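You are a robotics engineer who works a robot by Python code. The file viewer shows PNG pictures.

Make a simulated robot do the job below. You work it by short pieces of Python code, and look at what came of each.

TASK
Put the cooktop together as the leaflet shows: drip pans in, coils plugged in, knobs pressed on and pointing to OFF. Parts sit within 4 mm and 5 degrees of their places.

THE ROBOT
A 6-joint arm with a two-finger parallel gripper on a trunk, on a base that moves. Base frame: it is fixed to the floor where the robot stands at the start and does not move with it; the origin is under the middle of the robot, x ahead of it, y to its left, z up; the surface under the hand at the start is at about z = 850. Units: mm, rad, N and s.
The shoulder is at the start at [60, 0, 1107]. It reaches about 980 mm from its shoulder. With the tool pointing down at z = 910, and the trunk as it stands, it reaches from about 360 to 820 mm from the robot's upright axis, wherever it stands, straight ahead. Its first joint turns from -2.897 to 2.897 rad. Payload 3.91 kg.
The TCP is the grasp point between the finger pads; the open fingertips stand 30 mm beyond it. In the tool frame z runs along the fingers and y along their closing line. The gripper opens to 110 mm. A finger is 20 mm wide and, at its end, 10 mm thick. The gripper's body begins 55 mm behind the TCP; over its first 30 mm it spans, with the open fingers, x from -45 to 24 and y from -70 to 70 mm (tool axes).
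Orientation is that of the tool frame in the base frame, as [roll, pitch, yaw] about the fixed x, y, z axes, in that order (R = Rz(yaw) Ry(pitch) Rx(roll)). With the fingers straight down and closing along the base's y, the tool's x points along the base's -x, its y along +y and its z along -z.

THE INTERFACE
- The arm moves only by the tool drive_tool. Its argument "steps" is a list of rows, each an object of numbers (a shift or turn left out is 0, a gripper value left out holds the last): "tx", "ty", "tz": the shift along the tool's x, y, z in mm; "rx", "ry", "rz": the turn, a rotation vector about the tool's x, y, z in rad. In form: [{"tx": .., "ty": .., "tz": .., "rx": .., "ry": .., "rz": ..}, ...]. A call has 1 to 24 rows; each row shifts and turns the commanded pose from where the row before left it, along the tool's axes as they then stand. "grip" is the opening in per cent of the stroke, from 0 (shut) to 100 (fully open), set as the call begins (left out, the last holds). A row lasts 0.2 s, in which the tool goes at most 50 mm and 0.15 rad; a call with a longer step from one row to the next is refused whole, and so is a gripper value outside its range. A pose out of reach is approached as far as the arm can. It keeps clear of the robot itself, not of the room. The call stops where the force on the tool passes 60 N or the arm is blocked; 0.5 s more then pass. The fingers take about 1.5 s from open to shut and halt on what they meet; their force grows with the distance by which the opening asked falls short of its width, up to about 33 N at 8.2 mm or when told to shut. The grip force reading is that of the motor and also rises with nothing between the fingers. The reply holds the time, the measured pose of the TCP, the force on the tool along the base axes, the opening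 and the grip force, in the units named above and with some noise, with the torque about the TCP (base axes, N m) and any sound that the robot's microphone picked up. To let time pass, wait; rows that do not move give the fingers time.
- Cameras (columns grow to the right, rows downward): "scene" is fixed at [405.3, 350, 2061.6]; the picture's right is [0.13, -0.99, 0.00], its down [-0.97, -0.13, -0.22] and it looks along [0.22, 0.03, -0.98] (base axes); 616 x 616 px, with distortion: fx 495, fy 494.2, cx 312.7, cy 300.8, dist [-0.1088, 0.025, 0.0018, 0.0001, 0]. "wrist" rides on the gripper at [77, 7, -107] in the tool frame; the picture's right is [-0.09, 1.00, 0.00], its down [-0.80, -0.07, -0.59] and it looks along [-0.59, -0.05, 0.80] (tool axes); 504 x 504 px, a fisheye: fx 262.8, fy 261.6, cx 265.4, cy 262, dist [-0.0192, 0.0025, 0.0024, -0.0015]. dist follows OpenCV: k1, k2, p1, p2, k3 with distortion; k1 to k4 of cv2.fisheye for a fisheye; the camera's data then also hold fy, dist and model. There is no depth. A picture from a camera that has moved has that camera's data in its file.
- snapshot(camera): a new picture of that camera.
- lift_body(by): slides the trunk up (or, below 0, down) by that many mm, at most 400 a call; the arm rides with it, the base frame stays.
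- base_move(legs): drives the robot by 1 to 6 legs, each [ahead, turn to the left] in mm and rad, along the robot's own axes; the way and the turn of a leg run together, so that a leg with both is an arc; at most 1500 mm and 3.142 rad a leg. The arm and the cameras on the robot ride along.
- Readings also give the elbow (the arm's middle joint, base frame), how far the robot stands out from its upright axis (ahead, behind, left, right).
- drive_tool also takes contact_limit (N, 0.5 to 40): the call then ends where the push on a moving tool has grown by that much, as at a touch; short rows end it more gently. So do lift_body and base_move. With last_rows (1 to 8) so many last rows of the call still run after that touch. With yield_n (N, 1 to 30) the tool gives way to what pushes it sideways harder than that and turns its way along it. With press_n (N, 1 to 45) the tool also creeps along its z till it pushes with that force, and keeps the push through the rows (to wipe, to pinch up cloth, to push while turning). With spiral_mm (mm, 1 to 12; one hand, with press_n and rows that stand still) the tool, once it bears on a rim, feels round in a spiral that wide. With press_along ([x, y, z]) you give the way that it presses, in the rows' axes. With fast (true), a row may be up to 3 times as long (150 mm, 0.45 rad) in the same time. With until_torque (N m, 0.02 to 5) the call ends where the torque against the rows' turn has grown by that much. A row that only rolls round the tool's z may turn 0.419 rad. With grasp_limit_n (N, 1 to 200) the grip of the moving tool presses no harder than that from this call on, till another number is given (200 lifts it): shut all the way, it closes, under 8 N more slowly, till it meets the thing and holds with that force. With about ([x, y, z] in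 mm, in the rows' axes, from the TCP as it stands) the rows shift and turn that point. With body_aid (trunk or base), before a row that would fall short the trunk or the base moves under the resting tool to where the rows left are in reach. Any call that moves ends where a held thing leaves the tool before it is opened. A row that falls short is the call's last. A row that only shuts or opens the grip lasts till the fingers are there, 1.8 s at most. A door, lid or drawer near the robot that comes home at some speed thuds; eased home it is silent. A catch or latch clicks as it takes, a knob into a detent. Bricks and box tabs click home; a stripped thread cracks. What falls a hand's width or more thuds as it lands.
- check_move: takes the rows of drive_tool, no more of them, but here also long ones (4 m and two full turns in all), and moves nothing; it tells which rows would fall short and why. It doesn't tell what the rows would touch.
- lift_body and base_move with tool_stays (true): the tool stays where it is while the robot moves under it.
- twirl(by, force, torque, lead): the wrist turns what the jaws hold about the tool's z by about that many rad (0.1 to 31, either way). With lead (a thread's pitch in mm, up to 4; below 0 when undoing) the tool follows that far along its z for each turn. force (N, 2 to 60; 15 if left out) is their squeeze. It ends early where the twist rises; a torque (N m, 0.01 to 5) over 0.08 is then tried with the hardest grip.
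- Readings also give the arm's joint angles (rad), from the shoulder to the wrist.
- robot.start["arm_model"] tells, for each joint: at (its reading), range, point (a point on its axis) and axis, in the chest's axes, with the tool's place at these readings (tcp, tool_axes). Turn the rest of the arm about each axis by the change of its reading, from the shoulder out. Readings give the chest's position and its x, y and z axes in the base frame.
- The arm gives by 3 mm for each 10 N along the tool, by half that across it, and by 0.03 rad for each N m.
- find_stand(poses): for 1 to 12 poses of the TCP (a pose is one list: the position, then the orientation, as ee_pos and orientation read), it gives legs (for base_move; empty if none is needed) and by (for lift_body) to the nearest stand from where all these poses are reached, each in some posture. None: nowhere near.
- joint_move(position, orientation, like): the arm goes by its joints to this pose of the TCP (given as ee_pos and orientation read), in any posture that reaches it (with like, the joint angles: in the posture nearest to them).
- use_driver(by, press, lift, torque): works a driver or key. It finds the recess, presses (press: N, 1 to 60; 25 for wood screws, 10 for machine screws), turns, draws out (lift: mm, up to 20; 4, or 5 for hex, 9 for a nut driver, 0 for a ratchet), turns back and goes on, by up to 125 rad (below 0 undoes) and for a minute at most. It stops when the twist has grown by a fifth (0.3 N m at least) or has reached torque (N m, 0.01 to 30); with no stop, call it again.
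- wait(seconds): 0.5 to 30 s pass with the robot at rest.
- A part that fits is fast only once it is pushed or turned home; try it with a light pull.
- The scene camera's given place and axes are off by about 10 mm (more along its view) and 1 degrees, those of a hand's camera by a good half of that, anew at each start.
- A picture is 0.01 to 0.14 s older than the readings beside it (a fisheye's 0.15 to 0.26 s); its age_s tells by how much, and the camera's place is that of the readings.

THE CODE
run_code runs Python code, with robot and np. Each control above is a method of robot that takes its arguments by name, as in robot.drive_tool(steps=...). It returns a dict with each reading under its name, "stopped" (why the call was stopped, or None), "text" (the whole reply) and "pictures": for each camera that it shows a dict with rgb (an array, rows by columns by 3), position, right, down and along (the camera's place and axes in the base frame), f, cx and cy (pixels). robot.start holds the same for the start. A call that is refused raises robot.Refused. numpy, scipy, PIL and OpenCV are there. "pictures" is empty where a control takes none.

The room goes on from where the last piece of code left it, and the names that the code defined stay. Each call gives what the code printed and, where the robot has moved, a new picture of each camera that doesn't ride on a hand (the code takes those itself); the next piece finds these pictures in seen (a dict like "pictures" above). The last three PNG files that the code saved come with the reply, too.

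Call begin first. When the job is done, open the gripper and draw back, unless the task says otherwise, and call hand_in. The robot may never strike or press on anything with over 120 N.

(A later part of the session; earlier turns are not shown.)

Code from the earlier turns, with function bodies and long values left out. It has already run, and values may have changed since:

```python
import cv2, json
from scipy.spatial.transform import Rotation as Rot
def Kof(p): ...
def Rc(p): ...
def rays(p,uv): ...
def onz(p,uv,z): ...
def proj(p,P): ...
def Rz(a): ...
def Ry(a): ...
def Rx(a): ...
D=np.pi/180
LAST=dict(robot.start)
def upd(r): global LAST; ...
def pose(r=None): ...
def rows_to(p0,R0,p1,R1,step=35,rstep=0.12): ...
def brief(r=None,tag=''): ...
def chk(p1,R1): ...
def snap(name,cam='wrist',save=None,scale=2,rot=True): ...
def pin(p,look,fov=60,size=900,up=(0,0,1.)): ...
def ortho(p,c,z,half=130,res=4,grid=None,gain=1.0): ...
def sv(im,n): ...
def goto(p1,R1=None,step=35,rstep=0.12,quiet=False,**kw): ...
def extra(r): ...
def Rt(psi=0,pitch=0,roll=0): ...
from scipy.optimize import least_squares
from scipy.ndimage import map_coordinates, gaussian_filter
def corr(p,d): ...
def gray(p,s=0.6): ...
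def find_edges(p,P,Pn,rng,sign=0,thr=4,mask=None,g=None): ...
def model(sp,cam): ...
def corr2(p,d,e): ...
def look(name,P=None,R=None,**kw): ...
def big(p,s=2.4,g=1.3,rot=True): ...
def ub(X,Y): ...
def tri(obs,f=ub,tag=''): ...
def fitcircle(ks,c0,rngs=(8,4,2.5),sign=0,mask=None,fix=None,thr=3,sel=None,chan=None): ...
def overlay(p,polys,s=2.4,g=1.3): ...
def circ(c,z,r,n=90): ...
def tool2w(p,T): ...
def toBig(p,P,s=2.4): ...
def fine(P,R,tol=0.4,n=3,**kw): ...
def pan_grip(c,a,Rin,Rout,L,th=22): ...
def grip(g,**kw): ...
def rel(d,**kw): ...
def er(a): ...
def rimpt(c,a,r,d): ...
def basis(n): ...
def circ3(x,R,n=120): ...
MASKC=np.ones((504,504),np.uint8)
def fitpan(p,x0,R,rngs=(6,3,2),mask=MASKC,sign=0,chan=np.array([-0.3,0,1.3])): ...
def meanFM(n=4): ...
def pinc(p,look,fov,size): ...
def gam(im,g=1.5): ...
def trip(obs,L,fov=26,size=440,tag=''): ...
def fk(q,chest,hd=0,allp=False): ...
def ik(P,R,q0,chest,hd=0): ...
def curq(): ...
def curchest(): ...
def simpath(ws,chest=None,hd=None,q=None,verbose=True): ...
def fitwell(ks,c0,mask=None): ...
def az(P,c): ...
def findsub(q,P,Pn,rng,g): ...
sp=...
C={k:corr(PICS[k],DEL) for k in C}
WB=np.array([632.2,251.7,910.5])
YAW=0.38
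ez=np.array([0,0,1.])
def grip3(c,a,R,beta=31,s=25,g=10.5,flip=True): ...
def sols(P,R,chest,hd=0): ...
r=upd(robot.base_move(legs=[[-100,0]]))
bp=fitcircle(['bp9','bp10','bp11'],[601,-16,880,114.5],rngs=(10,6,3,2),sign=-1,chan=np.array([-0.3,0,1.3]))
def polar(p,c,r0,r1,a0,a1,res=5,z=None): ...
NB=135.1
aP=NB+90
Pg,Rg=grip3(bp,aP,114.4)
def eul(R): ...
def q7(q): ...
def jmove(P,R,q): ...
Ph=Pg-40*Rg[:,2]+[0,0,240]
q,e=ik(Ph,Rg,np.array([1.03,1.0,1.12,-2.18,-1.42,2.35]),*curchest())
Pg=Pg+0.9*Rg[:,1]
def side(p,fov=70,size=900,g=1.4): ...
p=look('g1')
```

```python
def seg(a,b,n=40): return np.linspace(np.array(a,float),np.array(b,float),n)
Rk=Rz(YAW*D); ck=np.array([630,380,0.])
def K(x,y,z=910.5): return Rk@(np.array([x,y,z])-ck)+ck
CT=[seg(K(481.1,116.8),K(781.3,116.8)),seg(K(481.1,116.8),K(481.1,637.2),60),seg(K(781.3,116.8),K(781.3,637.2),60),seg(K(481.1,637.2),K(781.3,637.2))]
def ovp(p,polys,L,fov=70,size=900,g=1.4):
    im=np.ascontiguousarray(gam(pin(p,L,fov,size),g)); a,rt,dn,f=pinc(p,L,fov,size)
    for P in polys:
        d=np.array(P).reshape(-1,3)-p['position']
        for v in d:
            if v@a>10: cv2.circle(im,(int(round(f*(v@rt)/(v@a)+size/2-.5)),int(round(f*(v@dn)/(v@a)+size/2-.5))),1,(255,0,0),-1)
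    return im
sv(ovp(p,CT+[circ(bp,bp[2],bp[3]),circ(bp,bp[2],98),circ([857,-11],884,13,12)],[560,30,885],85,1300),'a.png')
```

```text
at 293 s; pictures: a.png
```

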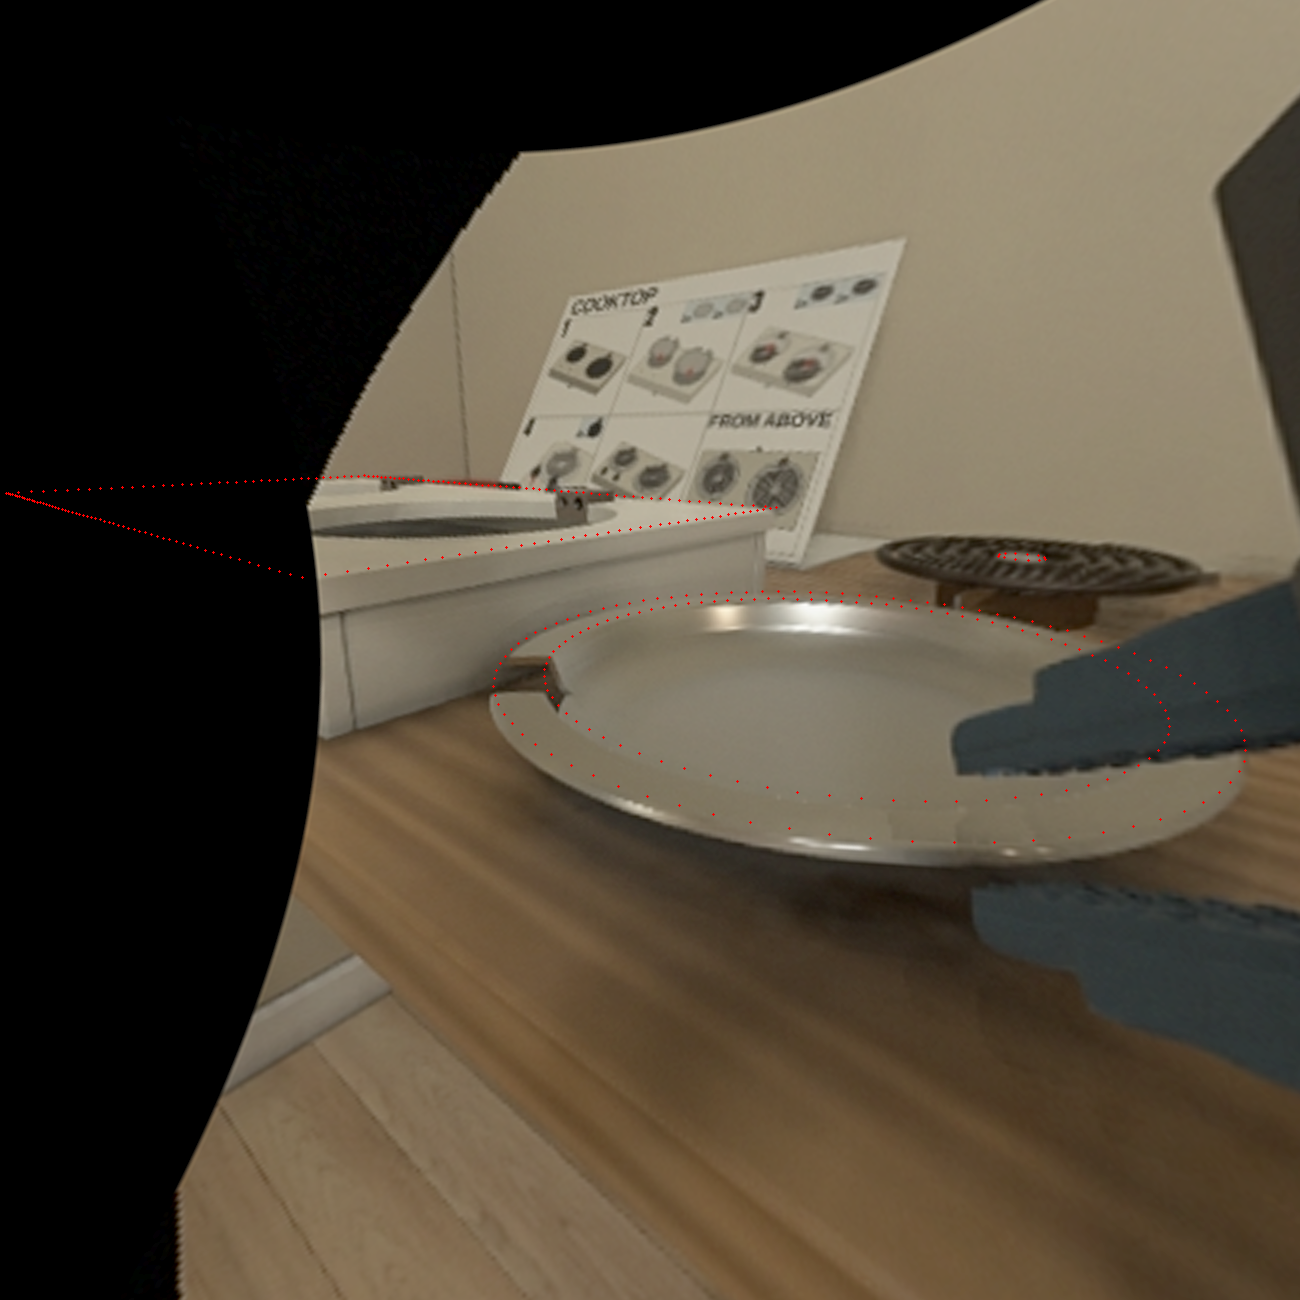

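```python
def grip3(c,a,R,beta=29.5,s=23,g=11.1,flip=True):
    e=er(a); tz=-np.cos(beta*D)*e-np.sin(beta*D)*ez; lo=np.sin(beta*D)*e-np.cos(beta*D)*ez
    ty=-lo if flip else lo
    P=np.array(c[:3],float)+R*e-3*ez-lo*g/2+tz*(s-30)+0.9*ty
    return P,np.stack([np.cross(ty,tz),ty,tz],1)
bp[2]=878.2; bp[3]=114.7
Pg,Rg=grip3(bp,aP,114.7)
fine(Pg-28*Rg[:,2]-0.6*Rg[:,1],Rg,n=3,tol=0.8,step=6,contact_limit=4)
goto(Pg-10*Rg[:,2]-0.6*Rg[:,1],Rg,step=3,contact_limit=2.5)
p=look('g2'); print('err tool',(pose()[0]-Pg)@Rg)
def prof(c,a,R):
    pr=np.array([(0,0),(0,-3),(-14.2,-3),(-18.7,-13.5),(-40,-28),(-17.2,0),(-21.5,-12)]); return np.array(c[:3])+(R+pr[:,:1])*er(a)+pr[:,1:]*ez
sv(ovp(p,[circ(bp,bp[2],bp[3]),circ(bp,bp[2]-3,bp[3]),prof(bp,aP,bp[3])],pose()[0]+25*Rg[:,2],50,1000),'a.png')
```

```text
fine p [ 501.2 -115.8  898.5] rpy [ 60.31  -0.06 -44.84] F [0.0, -0.8, 0.0] M [0.04, -0.02, -0.01] gap 18.8 ff 0.0 stop None
 p [ 512.2 -103.9  887.7] rpy [ 61.     0.06 -44.78] F [-0.1, 0.2, 0.0] M [-0.02, -0.01, 0.04] gap 18.8 ff 0.2 stop None
err tool [ 1.39 -1.36 -9.59]
at 299 s; pictures: scene, a.png
```

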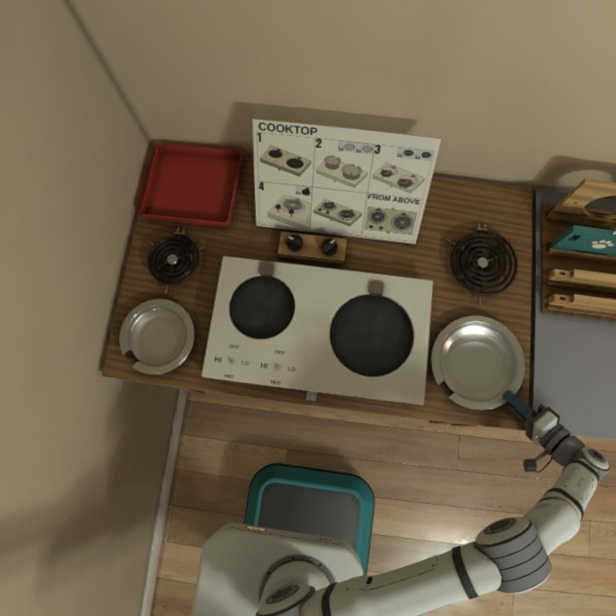

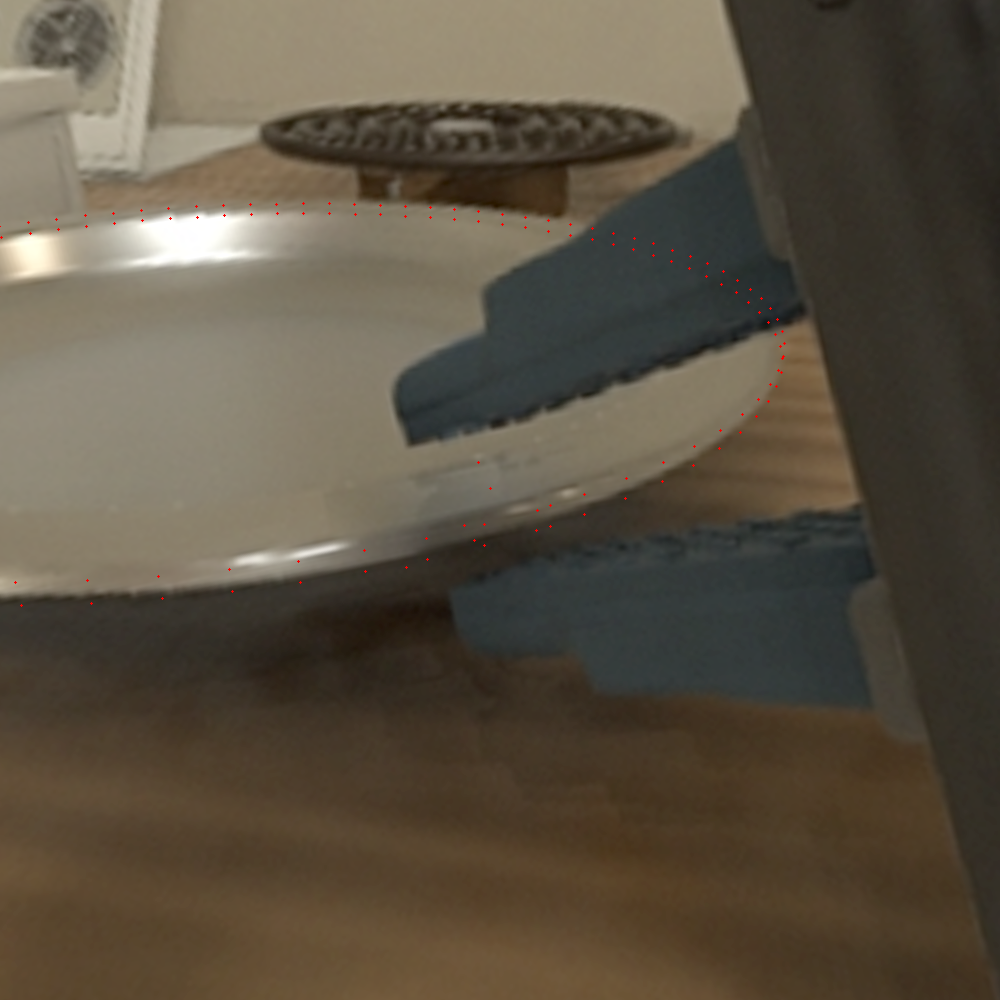

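```python
goto(Pg+0.8*Rg[:,1]+0.5*Rg[:,2],Rg,step=2,contact_limit=2.5)
upd(robot.wait(seconds=0.5)); print('err tool',(pose()[0]-Pg)@Rg)
p=look('g3'); im1=ovp(p,[circ(bp,bp[2],bp[3]),circ(bp,bp[2]-3,bp[3]),prof(bp,aP,bp[3])],pose()[0]+25*Rg[:,2],50,660)
grip(0,grasp_limit_n=4)
p=look('g4'); im2=ovp(p,[circ(bp,bp[2],bp[3]),circ(bp,bp[2]-3,bp[3]),prof(bp,aP,bp[3])],pose()[0]+25*Rg[:,2],50,660)
sv(np.hstack([im1,im2]),'a.png')
sv(overlay(p,[circ(bp,bp[2],bp[3]),circ(bp,bp[2],98)]),'b.png')
```

```text
p [520.5 -97.2 885.6] rpy [ 60.54   0.   -45.24] F [0.4, 0.4, 0.1] M [-0.01, -0.01, -0.01] gap 18.8 ff 0.1 stop None
err tool [0.02 1.7  1.1 ]
  >> mean force: [-0.17, 0.01, 0.22]
grip p [520.9 -97.9 884.8] rpy [ 60.65   0.06 -45.24] F [0.4, 0.1, 0.7] M [0.04, -0.08, 0.03] gap 11.2 ff 5.0 stop None
at 304 s; pictures: scene, a.png, b.png
```

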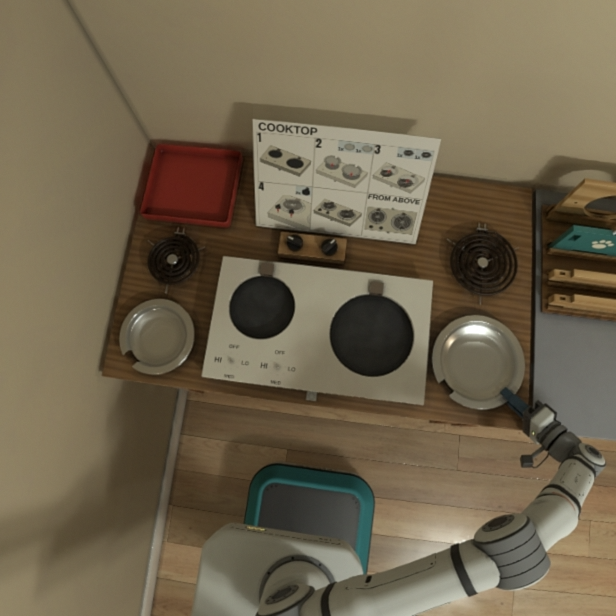

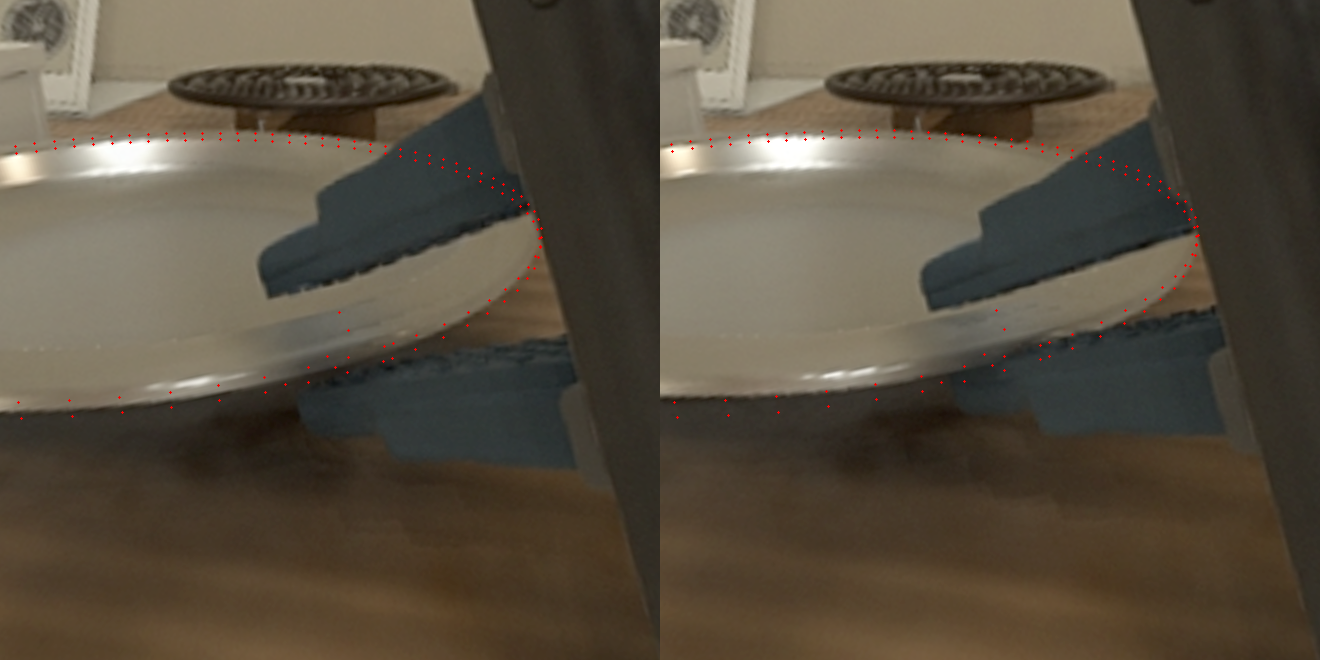

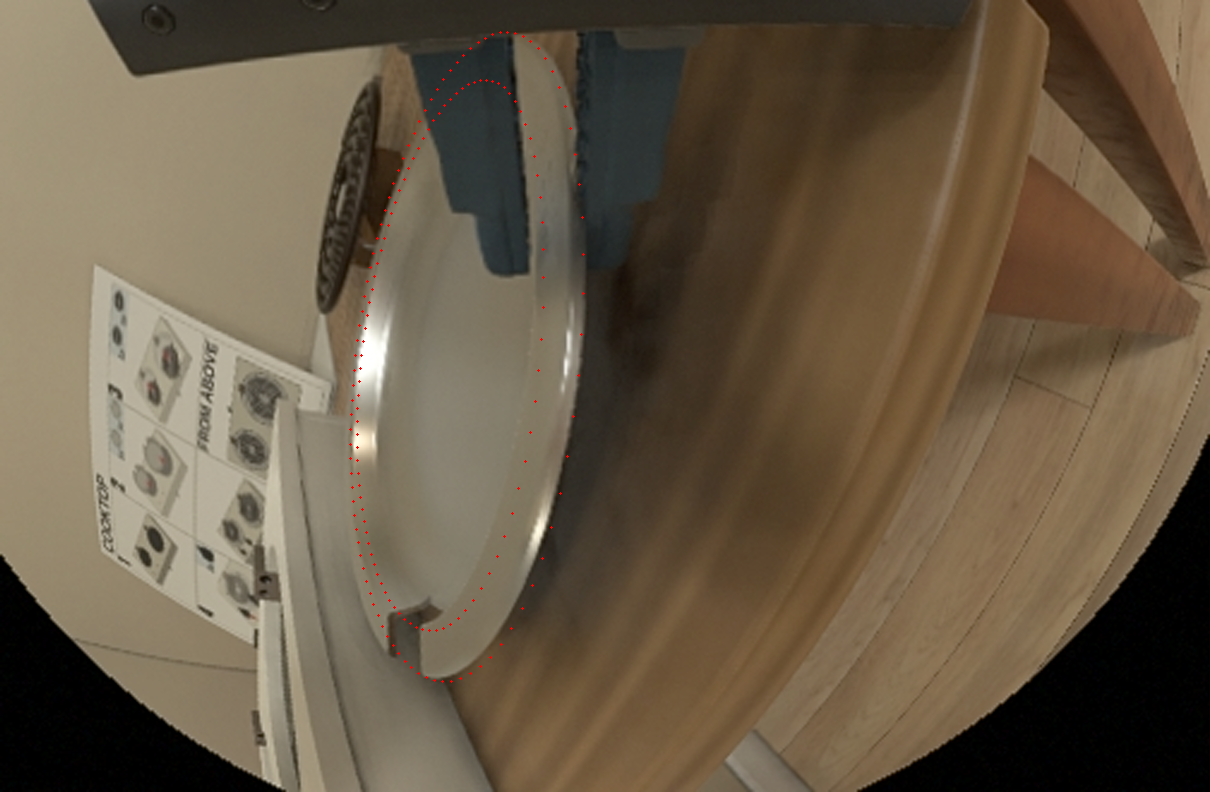

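```python
rel([0,0,4],step=2,quiet=True)
grip(0,grasp_limit_n=200)
F,M=meanFM(); print(F,M*1000)
ims=[]
for i in range(3):
    rel([0,0,5],step=2,quiet=True)
    F,M=meanFM(3); brief(); print(F,M*1000)
    p=look('h%d'%i); ims.append(big(p)[:,330:760])
    if LAST['finger_gap']<5: break
sv(np.hstack(ims),'a.png')
```

```text
>> mean force: [-0.25, -0.04, 0.18]
grip p [522.1 -97.9 887. ] rpy [ 60.54  -0.11 -45.13] F [-0.8, 0.2, 0.2] M [0.06, -0.07, 0.03] gap 10.5 ff 28.0 stop None
[-0.23  0.11  0.42] [ 15.  -55.   12.5]
 p [522.3 -98.1 893.3] rpy [ 60.19  -0.06 -45.13] F [0.5, -0.1, -1.3] M [-0.1, 0.13, 0.01] gap 10.4 ff 28.2 stop None
[ 0.14 -0.08 -1.51] [-100.    123.33    6.67]
 p [521.3 -97.7 898.4] rpy [ 60.19  -0.06 -45.13] F [0.0, -0.4, -0.8] M [-0.1, 0.12, 0.0] gap 10.4 ff 27.6 stop None
[-0.13  0.08 -1.5 ] [-120.    106.67   20.  ]
 p [522.2 -99.  903.7] rpy [ 60.19  -0.06 -45.13] F [0.7, -0.2, -1.4] M [-0.12, 0.09, 0.01] gap 10.4 ff 28.2 stop None
[-0.09 -0.02 -1.53] [-120.    103.33   13.33]
at 317 s; pictures: scene, a.png
```

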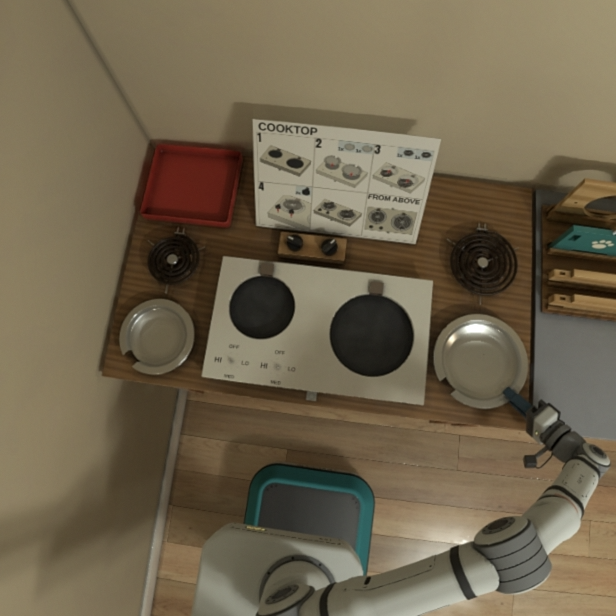

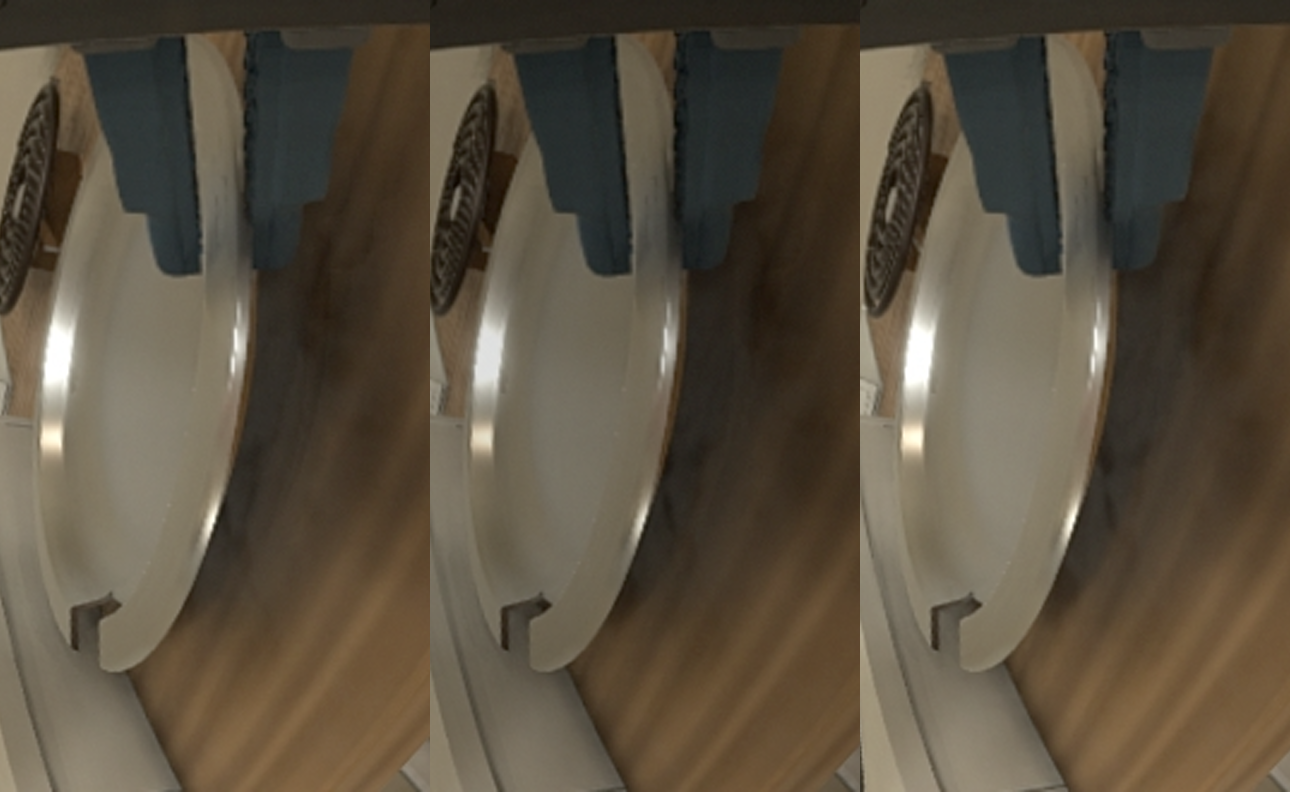

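```python
def panmodel(c,Rp,R,cam,n=150):
    a=np.linspace(13,347,n)*D; u=np.stack([np.cos(a),np.sin(a),0*a],1)
    cl=Rp.T@(cam-c)
    near=((cl-R*u)*u).sum(1)>0
    P=R*u; P[:,2]=-2.6*near
    return P@Rp.T+c,u@Rp.T
def notchpts(c,Rp,R,hw=19.3):
    "outer-top and inner-top corners, +y side then -y side"
    Ri=R-16.6
    return np.array([(np.sqrt(R*R-hw*hw),hw,0),(np.sqrt(Ri*Ri-hw*hw),hw,0),(np.sqrt(R*R-hw*hw),-hw,0),(np.sqrt(Ri*Ri-hw*hw),-hw,0)])@Rp.T+c
def fitpan6(p,c0,R0,R,notch=None,rngs=(5,3,2),mask=None,prior=(3,3,3,40,40,30),g=None):
    x=np.zeros(6); mask=MASKC if mask is None else mask
    g=gaussian_filter(p['rgb'].astype(float)@np.array([-0.1,0.2,0.9]),0.6) if g is None else g
    def T(x): return c0+x[:3],Rot.from_rotvec(x[3:]*1e-3).as_matrix()@R0
    for rng in rngs:
        P,u=panmodel(*T(x),R,p['position']); ok,X,nn=find_edges(p,P,P+u,rng,0,2.5,mask,g)
        def r(x):
            out=[((proj(p,panmodel(*T(x),R,p['position'])[0])-X)*nn).sum(1)[ok],0.5*x/np.array(prior)]
            if notch: 
                uv=proj(p,notchpts(*T(x),R))
                for i,t in notch.items(): out.append(1.5*(uv[i]-t))
            return np.concatenate(out)
        f=least_squares(r,x,loss='cauchy',f_scale=0.6,x_scale=[1,1,1,8,8,8]); x=f.x
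    c,Rp=T(x); print('pan c',c,'rpy',Rot.from_matrix(Rp).as_euler('xyz')/D,'n',ok.sum(),'med',np.median(np.abs(f.fun)).round(2)); return c,Rp
p=C['h2']; c_,R_=p['tcp']
c0=Rg.T@(bp[:3]-Pg); R0=Rg.T@Rz(NB*D)
tilt=Rot.from_rotvec([2.3*D*np.sign(np.cross([1,0,0],c0)@(Rg.T@-ez)),0,0]).as_matrix()
piv=np.array([0,0,20.]); c0=tilt@(c0-piv)+piv; R0=tilt@R0
cP,RP=fitpan6(p,c_+R_@c0,R_@R0,114.5)
def panpolys(c,Rp,R):
    a=np.linspace(10,350,90)*D; u=np.stack([np.cos(a),np.sin(a),0*a],1)
    return [R*u@Rp.T+c,(R*u-[0,0,2.6])@Rp.T+c,notchpts(c,Rp,R)]
sv(ovp(p,panpolys(cP,RP,114.5),cP+RP@[30,60,0],85,1300),'a.png')
Ln=cP+RP@[106,0,0]
sv(ovp(p,[notchpts(cP,RP,114.5)],Ln,20,800),'b.png')
```

```text
pan c [600.39 -25.98 893.53] rpy [  4.26  -1.61 135.01] n 83 med 0.33
at 317 s; pictures: a.png, b.png
```

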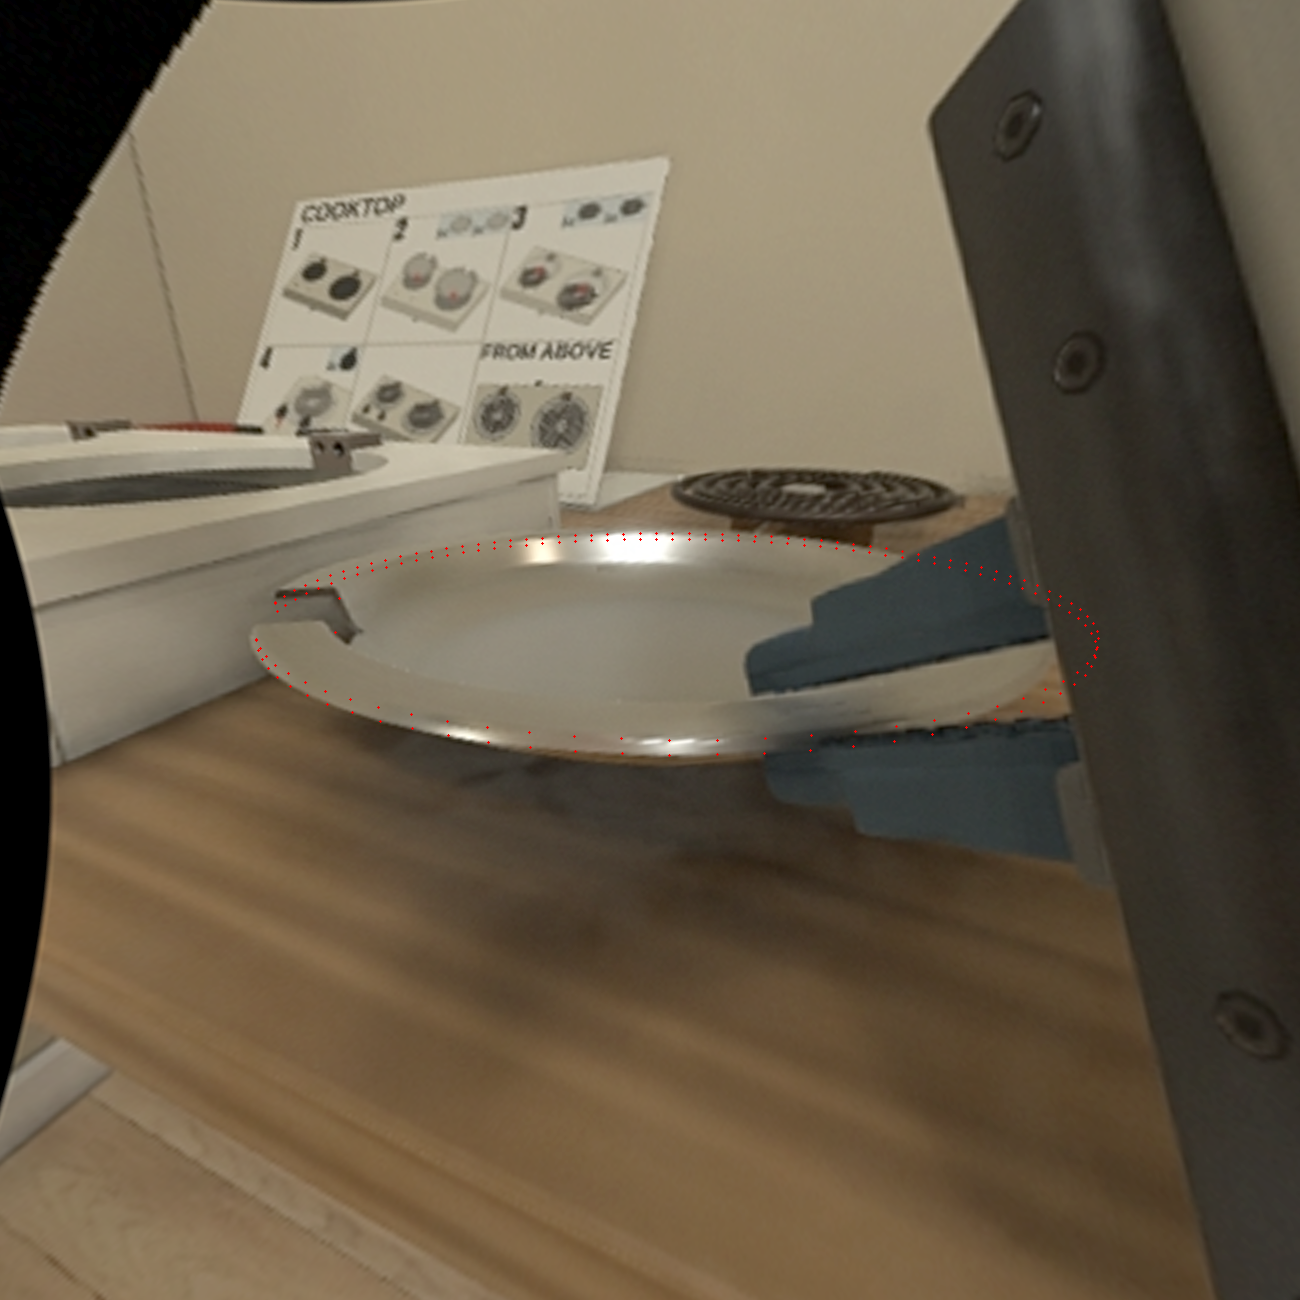

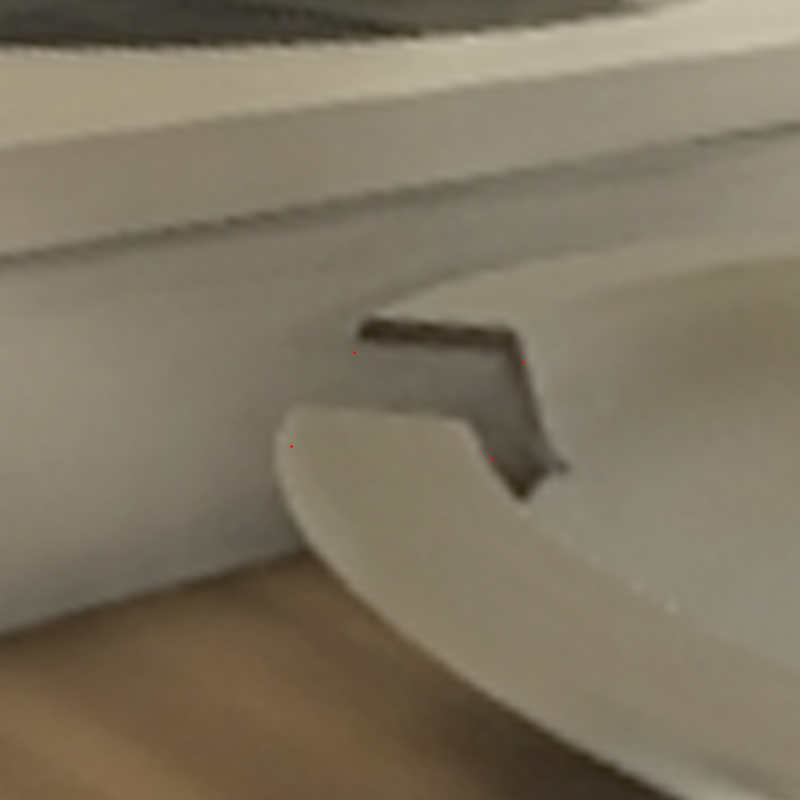

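```python
Sn=robot.snapshot(camera='scene')['pictures']['scene']
ONES=np.ones((616,616),np.uint8)
DS=np.zeros(6)
# coarse: corners
cs=np.array([K(781.3,637.2),K(781.3,116.8),K(481.1,116.8),K(481.1,637.2)]); us=np.array([(223,256),(433,280),(424,404),(202,377)],float)
pri=np.array([10,10,15,17,17,17.])
DS=least_squares(lambda d:np.r_[(proj(corr(Sn,d),cs)-us).ravel(),0.7*d/pri],DS).x
gS=gray(Sn,0.5)
for rng in (2.5,1.5,1.5):
    q=corr(Sn,DS); ob=[]
    for j,(P,Pn,val) in enumerate(model(sp,q['position'])):
        ok,X,nn=find_edges(q,P,Pn,rng,1,6,ONES,gS)
        if j<2: cf=((q['position']-P)*-(Pn-P)).sum(1); val=val&(cf<0)
        ob.append((P,ok&val,X,nn))
    f=least_squares(lambda d:np.concatenate([((proj(corr(Sn,d),P)-X)*nn).sum(1)[ok] for P,ok,X,nn in ob]+[0.3*d/pri]),DS,loss='soft_l1',f_scale=0.3); DS=f.x
print(DS,len(f.fun),np.median(np.abs(f.fun)))
def scene(name='S'):
    C[name]=corr(robot.snapshot(camera='scene')['pictures']['scene'],DS); return C[name]
q=scene()
sv(ortho(q,[600,-15],895,140,4,20,1.2),'a.png')
print(onz(q,[(483,262)],884),onz(q,[(172.5,259.3)],884))
```

```text
[  4.25   4.73  -4.16  33.3  -13.53   4.22] 228 0.009450852784360142
[[857.04 -12.7  884.  ]] [[762.27 771.92 884.  ]]
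at 317 s; pictures: a.png
```

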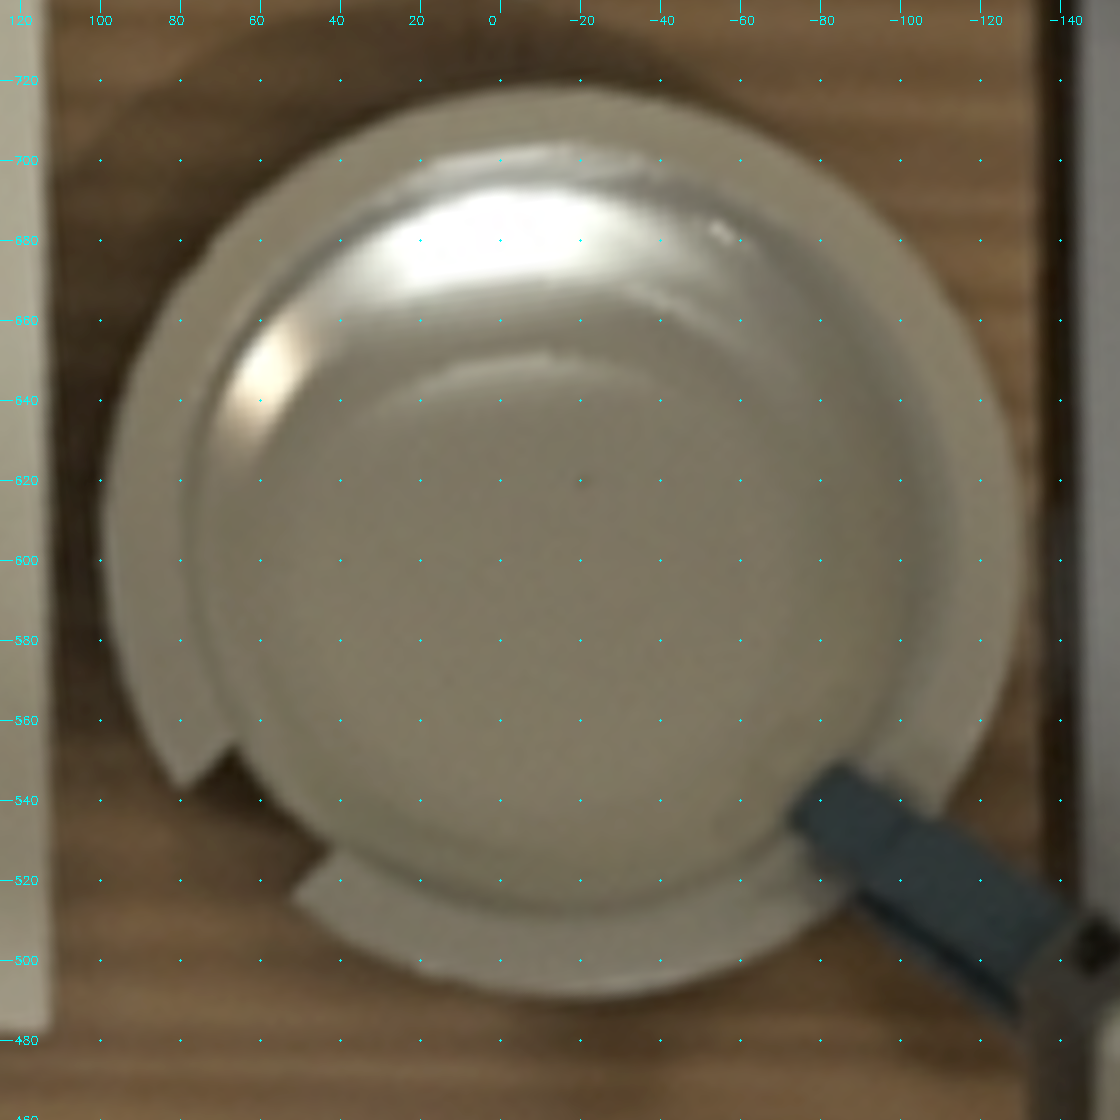

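```python
def pin2uv(p,L,fov,size,X,Y):
    a,rt,dn,f=pinc(p,L,fov,size); d=a*f+(X-size/2+.5)*rt+(Y-size/2+.5)*dn; return proj(p,[p['position']+d])[0]
def fitpanN(views,c0,R0,R,rngs=(4,2.5,1.5),prior=(5,5,5,50,50,50)):
    "views: list of (p,mask,notchdict,weight)"
    x=np.zeros(6)
    gs=[gaussian_filter(v[0]['rgb'].astype(float)@np.array([-0.1,0.2,0.9]),0.5) for v in views]
    def T(x): return c0+x[:3],Rot.from_rotvec(x[3:]*1e-3).as_matrix()@R0
    for rng in rngs:
        ob=[]
        for (p,m,n,wt),g in zip(views,gs):
            P,u=panmodel(*T(x),R,p['position']); ob.append(find_edges(p,P,P+u,rng,-1,3,m,g))
        def r(x):
            out=[0.5*x/np.array(prior)]
            for (p,m,n,wt),(ok,X,nn) in zip(views,ob):
                out.append(wt*((proj(p,panmodel(*T(x),R,p['position'])[0])-X)*nn).sum(1)[ok])
                if n:
                    uv=proj(p,notchpts(*T(x),R))
                    for i,t in n.items(): out.append(2*(uv[i]-t))
            return np.concatenate(out)
        f=least_squares(r,x,loss='soft_l1',f_scale=0.4,x_scale=[1,1,1,8,8,8]); x=f.x
    c,Rp=T(x); print('pan c',c,'rpy',Rot.from_matrix(Rp).as_euler('xyz')/D,'n',[o[0].sum() for o in ob],'med',np.median(np.abs(f.fun)).round(2)); return c,Rp
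nw={i:pin2uv(p,Ln,20,800,*xy) for i,xy in {0:(293,407),1:(468,420),2:(367,318),3:(514,328)}.items()}
ns={0:proj(q,[(515.5,52,895)])[0],2:proj(q,[(542,80,895)])[0]}
cP,RP=fitpanN([(p,MASKC,nw,1),(q,ONES,ns,1)],np.array([604.5,-16,896]),Rot.from_euler('xyz',[2.5*D,-1*D,133.5*D]).as_matrix(),114.5)
sv(ovp(p,panpolys(cP,RP,114.5),cP+RP@[30,60,0],75,1200),'a.png')
sv(ovp(p,[notchpts(cP,RP,114.5)],Ln,20,600),'b.png')
HC=R_.T@(cP-c_); HR=R_.T@RP; print(HC)
```

```text
pan c [605.86 -16.82 891.52] rpy [  2.69  -1.86 131.86] n [np.int64(64), np.int64(143)] med 0.26
[ -0.78  47.72 107.81]
at 317 s; pictures: a.png, b.png
```

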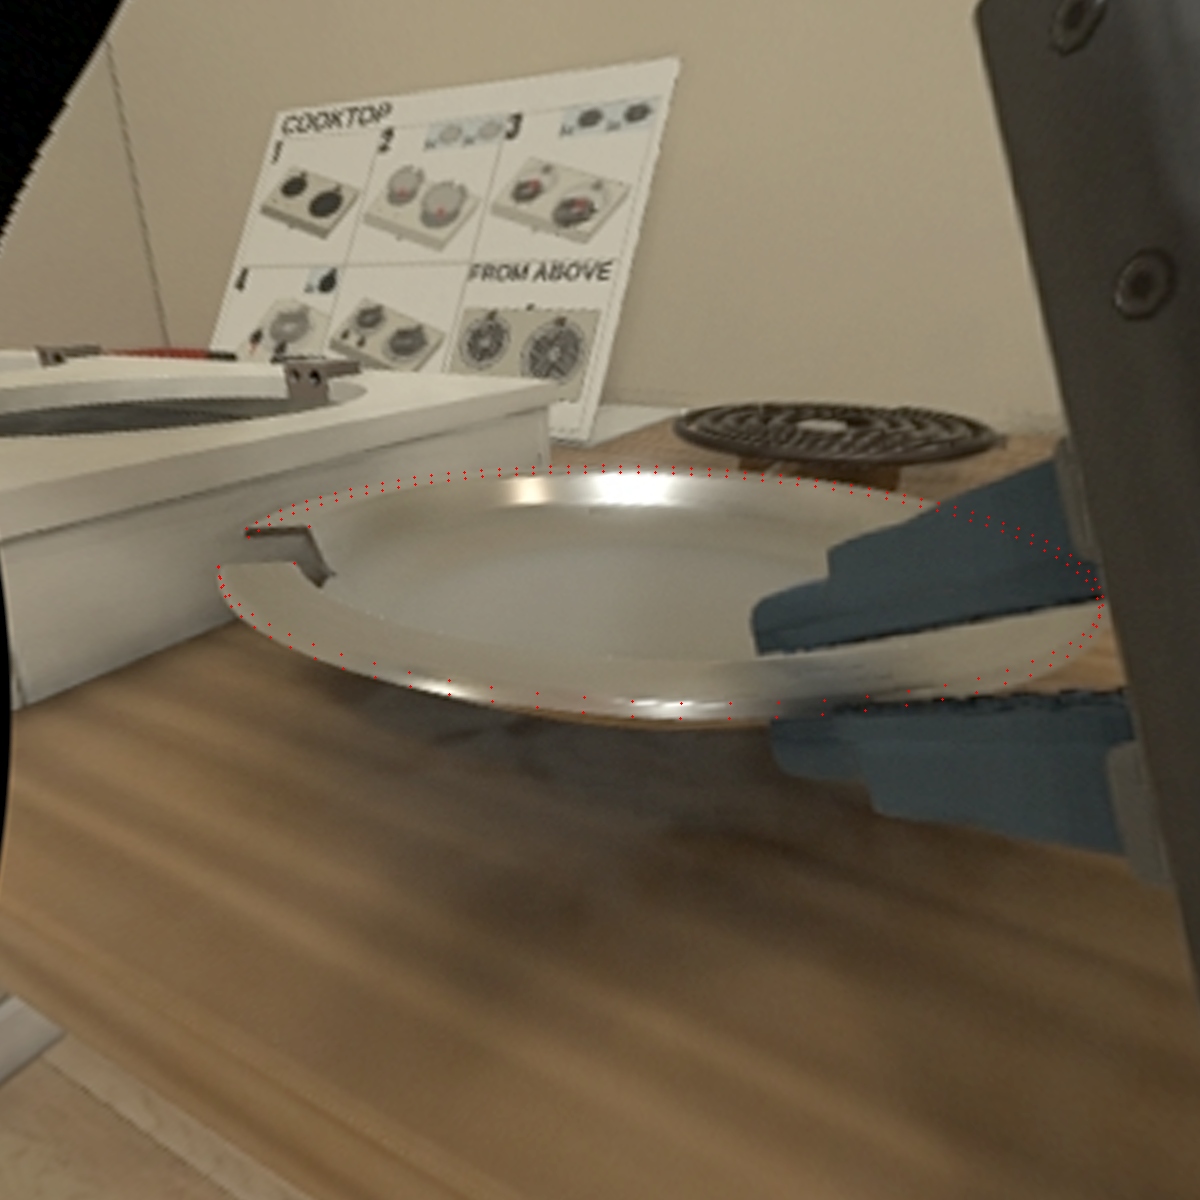

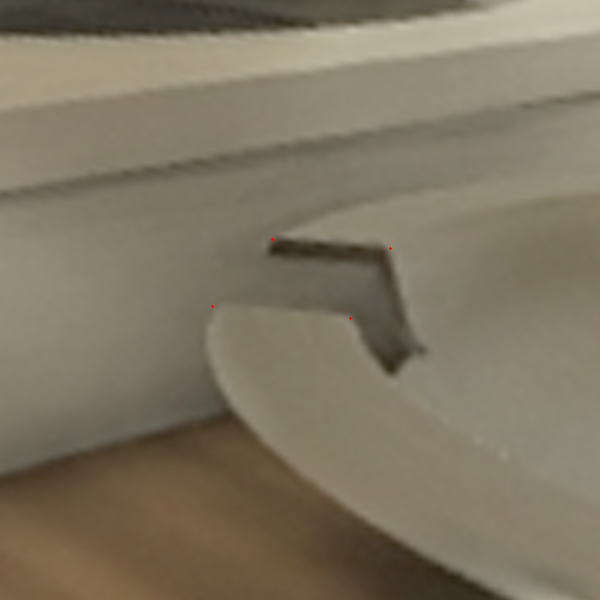

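```python
def hand_for(c,Rp): 
    R=Rp@HR.T; return np.array(c,float)-R@HC,R
def Rpan(roll,yaw,pitch=0): return Rot.from_euler('xyz',[roll*D,pitch*D,yaw*D]).as_matrix()
def clear(P,R,W,rw,gap=10.4):
    y0=-0.9
    f1=np.array([(x,y0-gap/2-10,z) for x in (-10,0,10) for z in np.linspace(0,30,31)])
    f2=np.array([(x,y0-gap/2-14,z) for x in (-10,0,10) for z in np.linspace(-50,0,11)])
    bd=np.array([(x,-58,z) for x in (-45,0,24) for z in (-55,-80,-110)]+[(0,-63,-70)])
    out=[]
    for T in (f1,f2,bd):
        Q=P+T@R.T; m=np.hypot(*(Q-W)[:,:2].T)>rw; out.append((Q[m,2]-W[2]).min())
    return np.array(out)
for roll in (3,4,4.5,5,5.5,6):
    c=WB+[0,1.5,2.6+114.5*np.sin(roll*D)]
    print(roll,c,clear(*hand_for(c,Rpan(roll,YAW)),WB,101))
ws=[hand_for([605,-16,1000],Rpan(3,132)),hand_for([620,100,1000],Rpan(3,90)),hand_for([632,200,1000],Rpan(3,45)),hand_for([632,253,1000],Rpan(4,YAW)),hand_for([632,253,968],Rpan(5,YAW))]
simpath(ws)
```

```text
3 [632.2  253.2  919.09] [-7.74  3.89 -1.64]
4 [632.2  253.2  921.09] [-4.01  8.12  3.76]
4.5 [632.2  253.2  922.08] [-2.14 10.23  6.46]
5 [632.2  253.2  923.08] [-0.27 12.34  9.16]
5.5 [632.2  253.2  924.07] [ 1.61 14.45 11.85]
6 [632.2  253.2  925.07] [ 3.48 16.56 14.55]
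[ 521.33  -98.03 1012.99] q [ 1.02  0.94  1.29 -2.12 -1.42  2.43] margin 0.57 sing 1.38 err 0.0 wrist [ 394. -221. 1116.]
[ 502.93   95.02 1012.99] q [ 0.75  0.46  2.33 -1.   -0.82  1.88] margin 0.24 sing 0.82 err 0.0 wrist [ 326.   89. 1116.]
[ 545.7   279.26 1012.99] q [-0.15  0.45  2.35  1.11 -0.86  1.17] margin 0.08 sing 0.77 err 0.0 wrist [ 416.  400. 1116.]
[ 626.25  369.79 1015.03] q [-0.34  0.8   1.56  2.16 -1.38  0.78] margin 0.31 sing 0.89 err 0.0 wrist [ 619.  545. 1121.]
[626.25 369.51 985.07] q [-0.34  0.85  1.56  2.16 -1.34  0.81] margin 0.65 sing 1.34 err 0.0 wrist [ 619.  543. 1094.]
at 317 s; pictures: none, as the robot has not moved
```

```python
ws[-1]=hand_for([632.2,253,965],Rpan(6,YAW))
for P,R in ws:
    r=goto(P,R,step=14,rstep=0.05)
    if r['stopped'] or LAST['finger_gap']<9 or np.linalg.norm(pose()[0]-P)>6: break
p=look('pl1'); q=scene(); c_,R_=p['tcp']; cP,RP=c_+R_@HC,R_@HR
print(cP,Rot.from_matrix(RP).as_euler('xyz')/D)
def sock(W,r):
    T=np.array([(r-0.9,16,7),(r-0.9,-16,7),(r+27,16,7),(r+27,-16,7),(r-0.9,8,0),(r-0.9,-8,0)]); return W+T@Rk.T
sv(ovp(p,panpolys(cP,RP,114.5)+[sock(WB,101),circ(WB,910.5,101)],cP+RP@[30,60,0],75,1200),'a.png')
```

```text
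p [ 518.8  -97.3 1012.8] rpy [ 60.25  -1.72 -45.41] F [-0.4, 1.1, -0.8] M [-0.11, 0.12, -0.03] gap 10.4 ff 28.3 stop None
 p [ 502.9   95.6 1011. ] rpy [ 59.62  -2.12 -86.26] F [0.1, 0.1, -2.1] M [0.01, 0.14, -0.02] gap 10.4 ff 27.7 stop None
 p [ 546.3  278.3 1012.7] rpy [  59.85   -2.01 -132.27] F [-0.2, -0.2, -1.8] M [0.13, 0.14, 0.0] gap 10.4 ff 27.4 stop None
 p [ 626.3  370.5 1014.7] rpy [  58.7    -1.78 -176.16] F [-0.8, 0.3, -1.3] M [0.19, -0.02, 0.03] gap 10.4 ff 27.5 stop None
 p [627.3 367.8 984. ] rpy [  56.93   -1.95 -176.56] F [0.1, 0.6, -1.6] M [0.17, -0.02, 0.0] gap 10.4 ff 27.7 stop None
[632.86 251.55 965.5 ] [5.85 0.2  0.32]
at 331 s; pictures: scene, a.png
```

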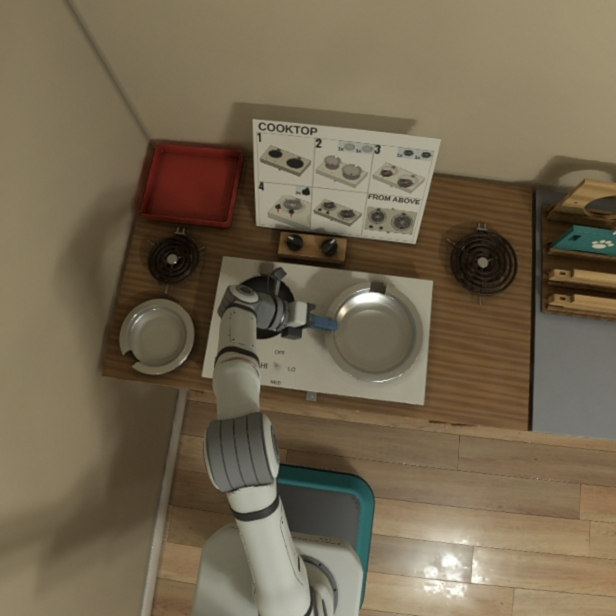

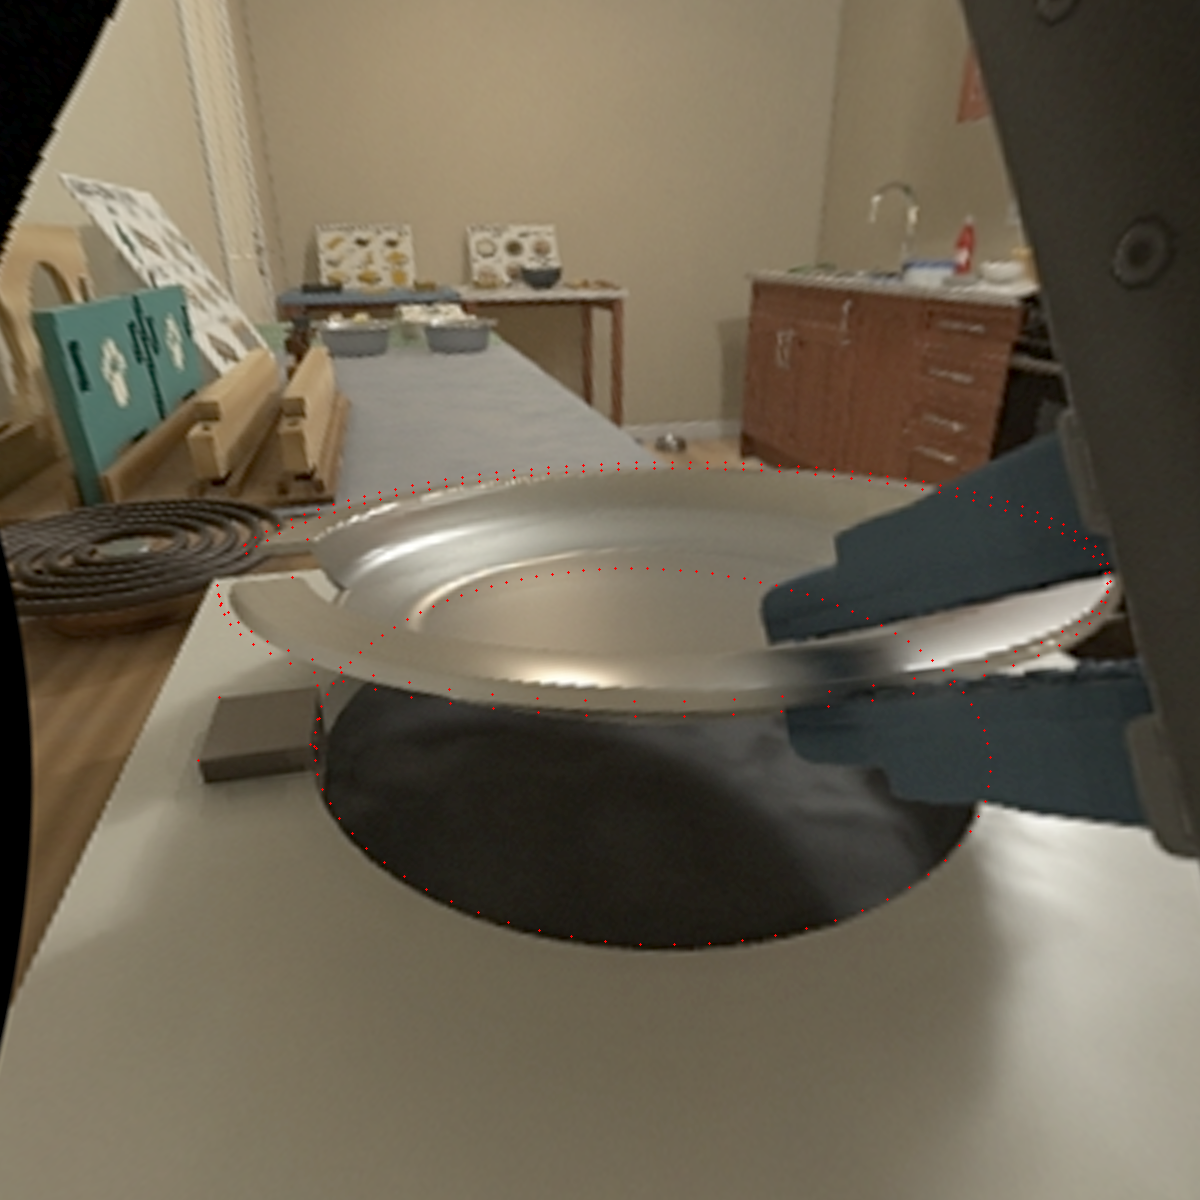

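```python
Ln=cP+RP@[106,0,0]
im1=ovp(p,[notchpts(cP,RP,114.5)],Ln,20,660)
im2=ortho(q,Ln,Ln[2],33,10,10,1.2)
sv(np.hstack([im1,im2]),'a.png'); print(Ln)
sv(ortho(q,cP,cP[2],140,4,20,1.2),'b.png')
```

```text
[738.86 252.14 965.12]
at 331 s; pictures: a.png, b.png
```

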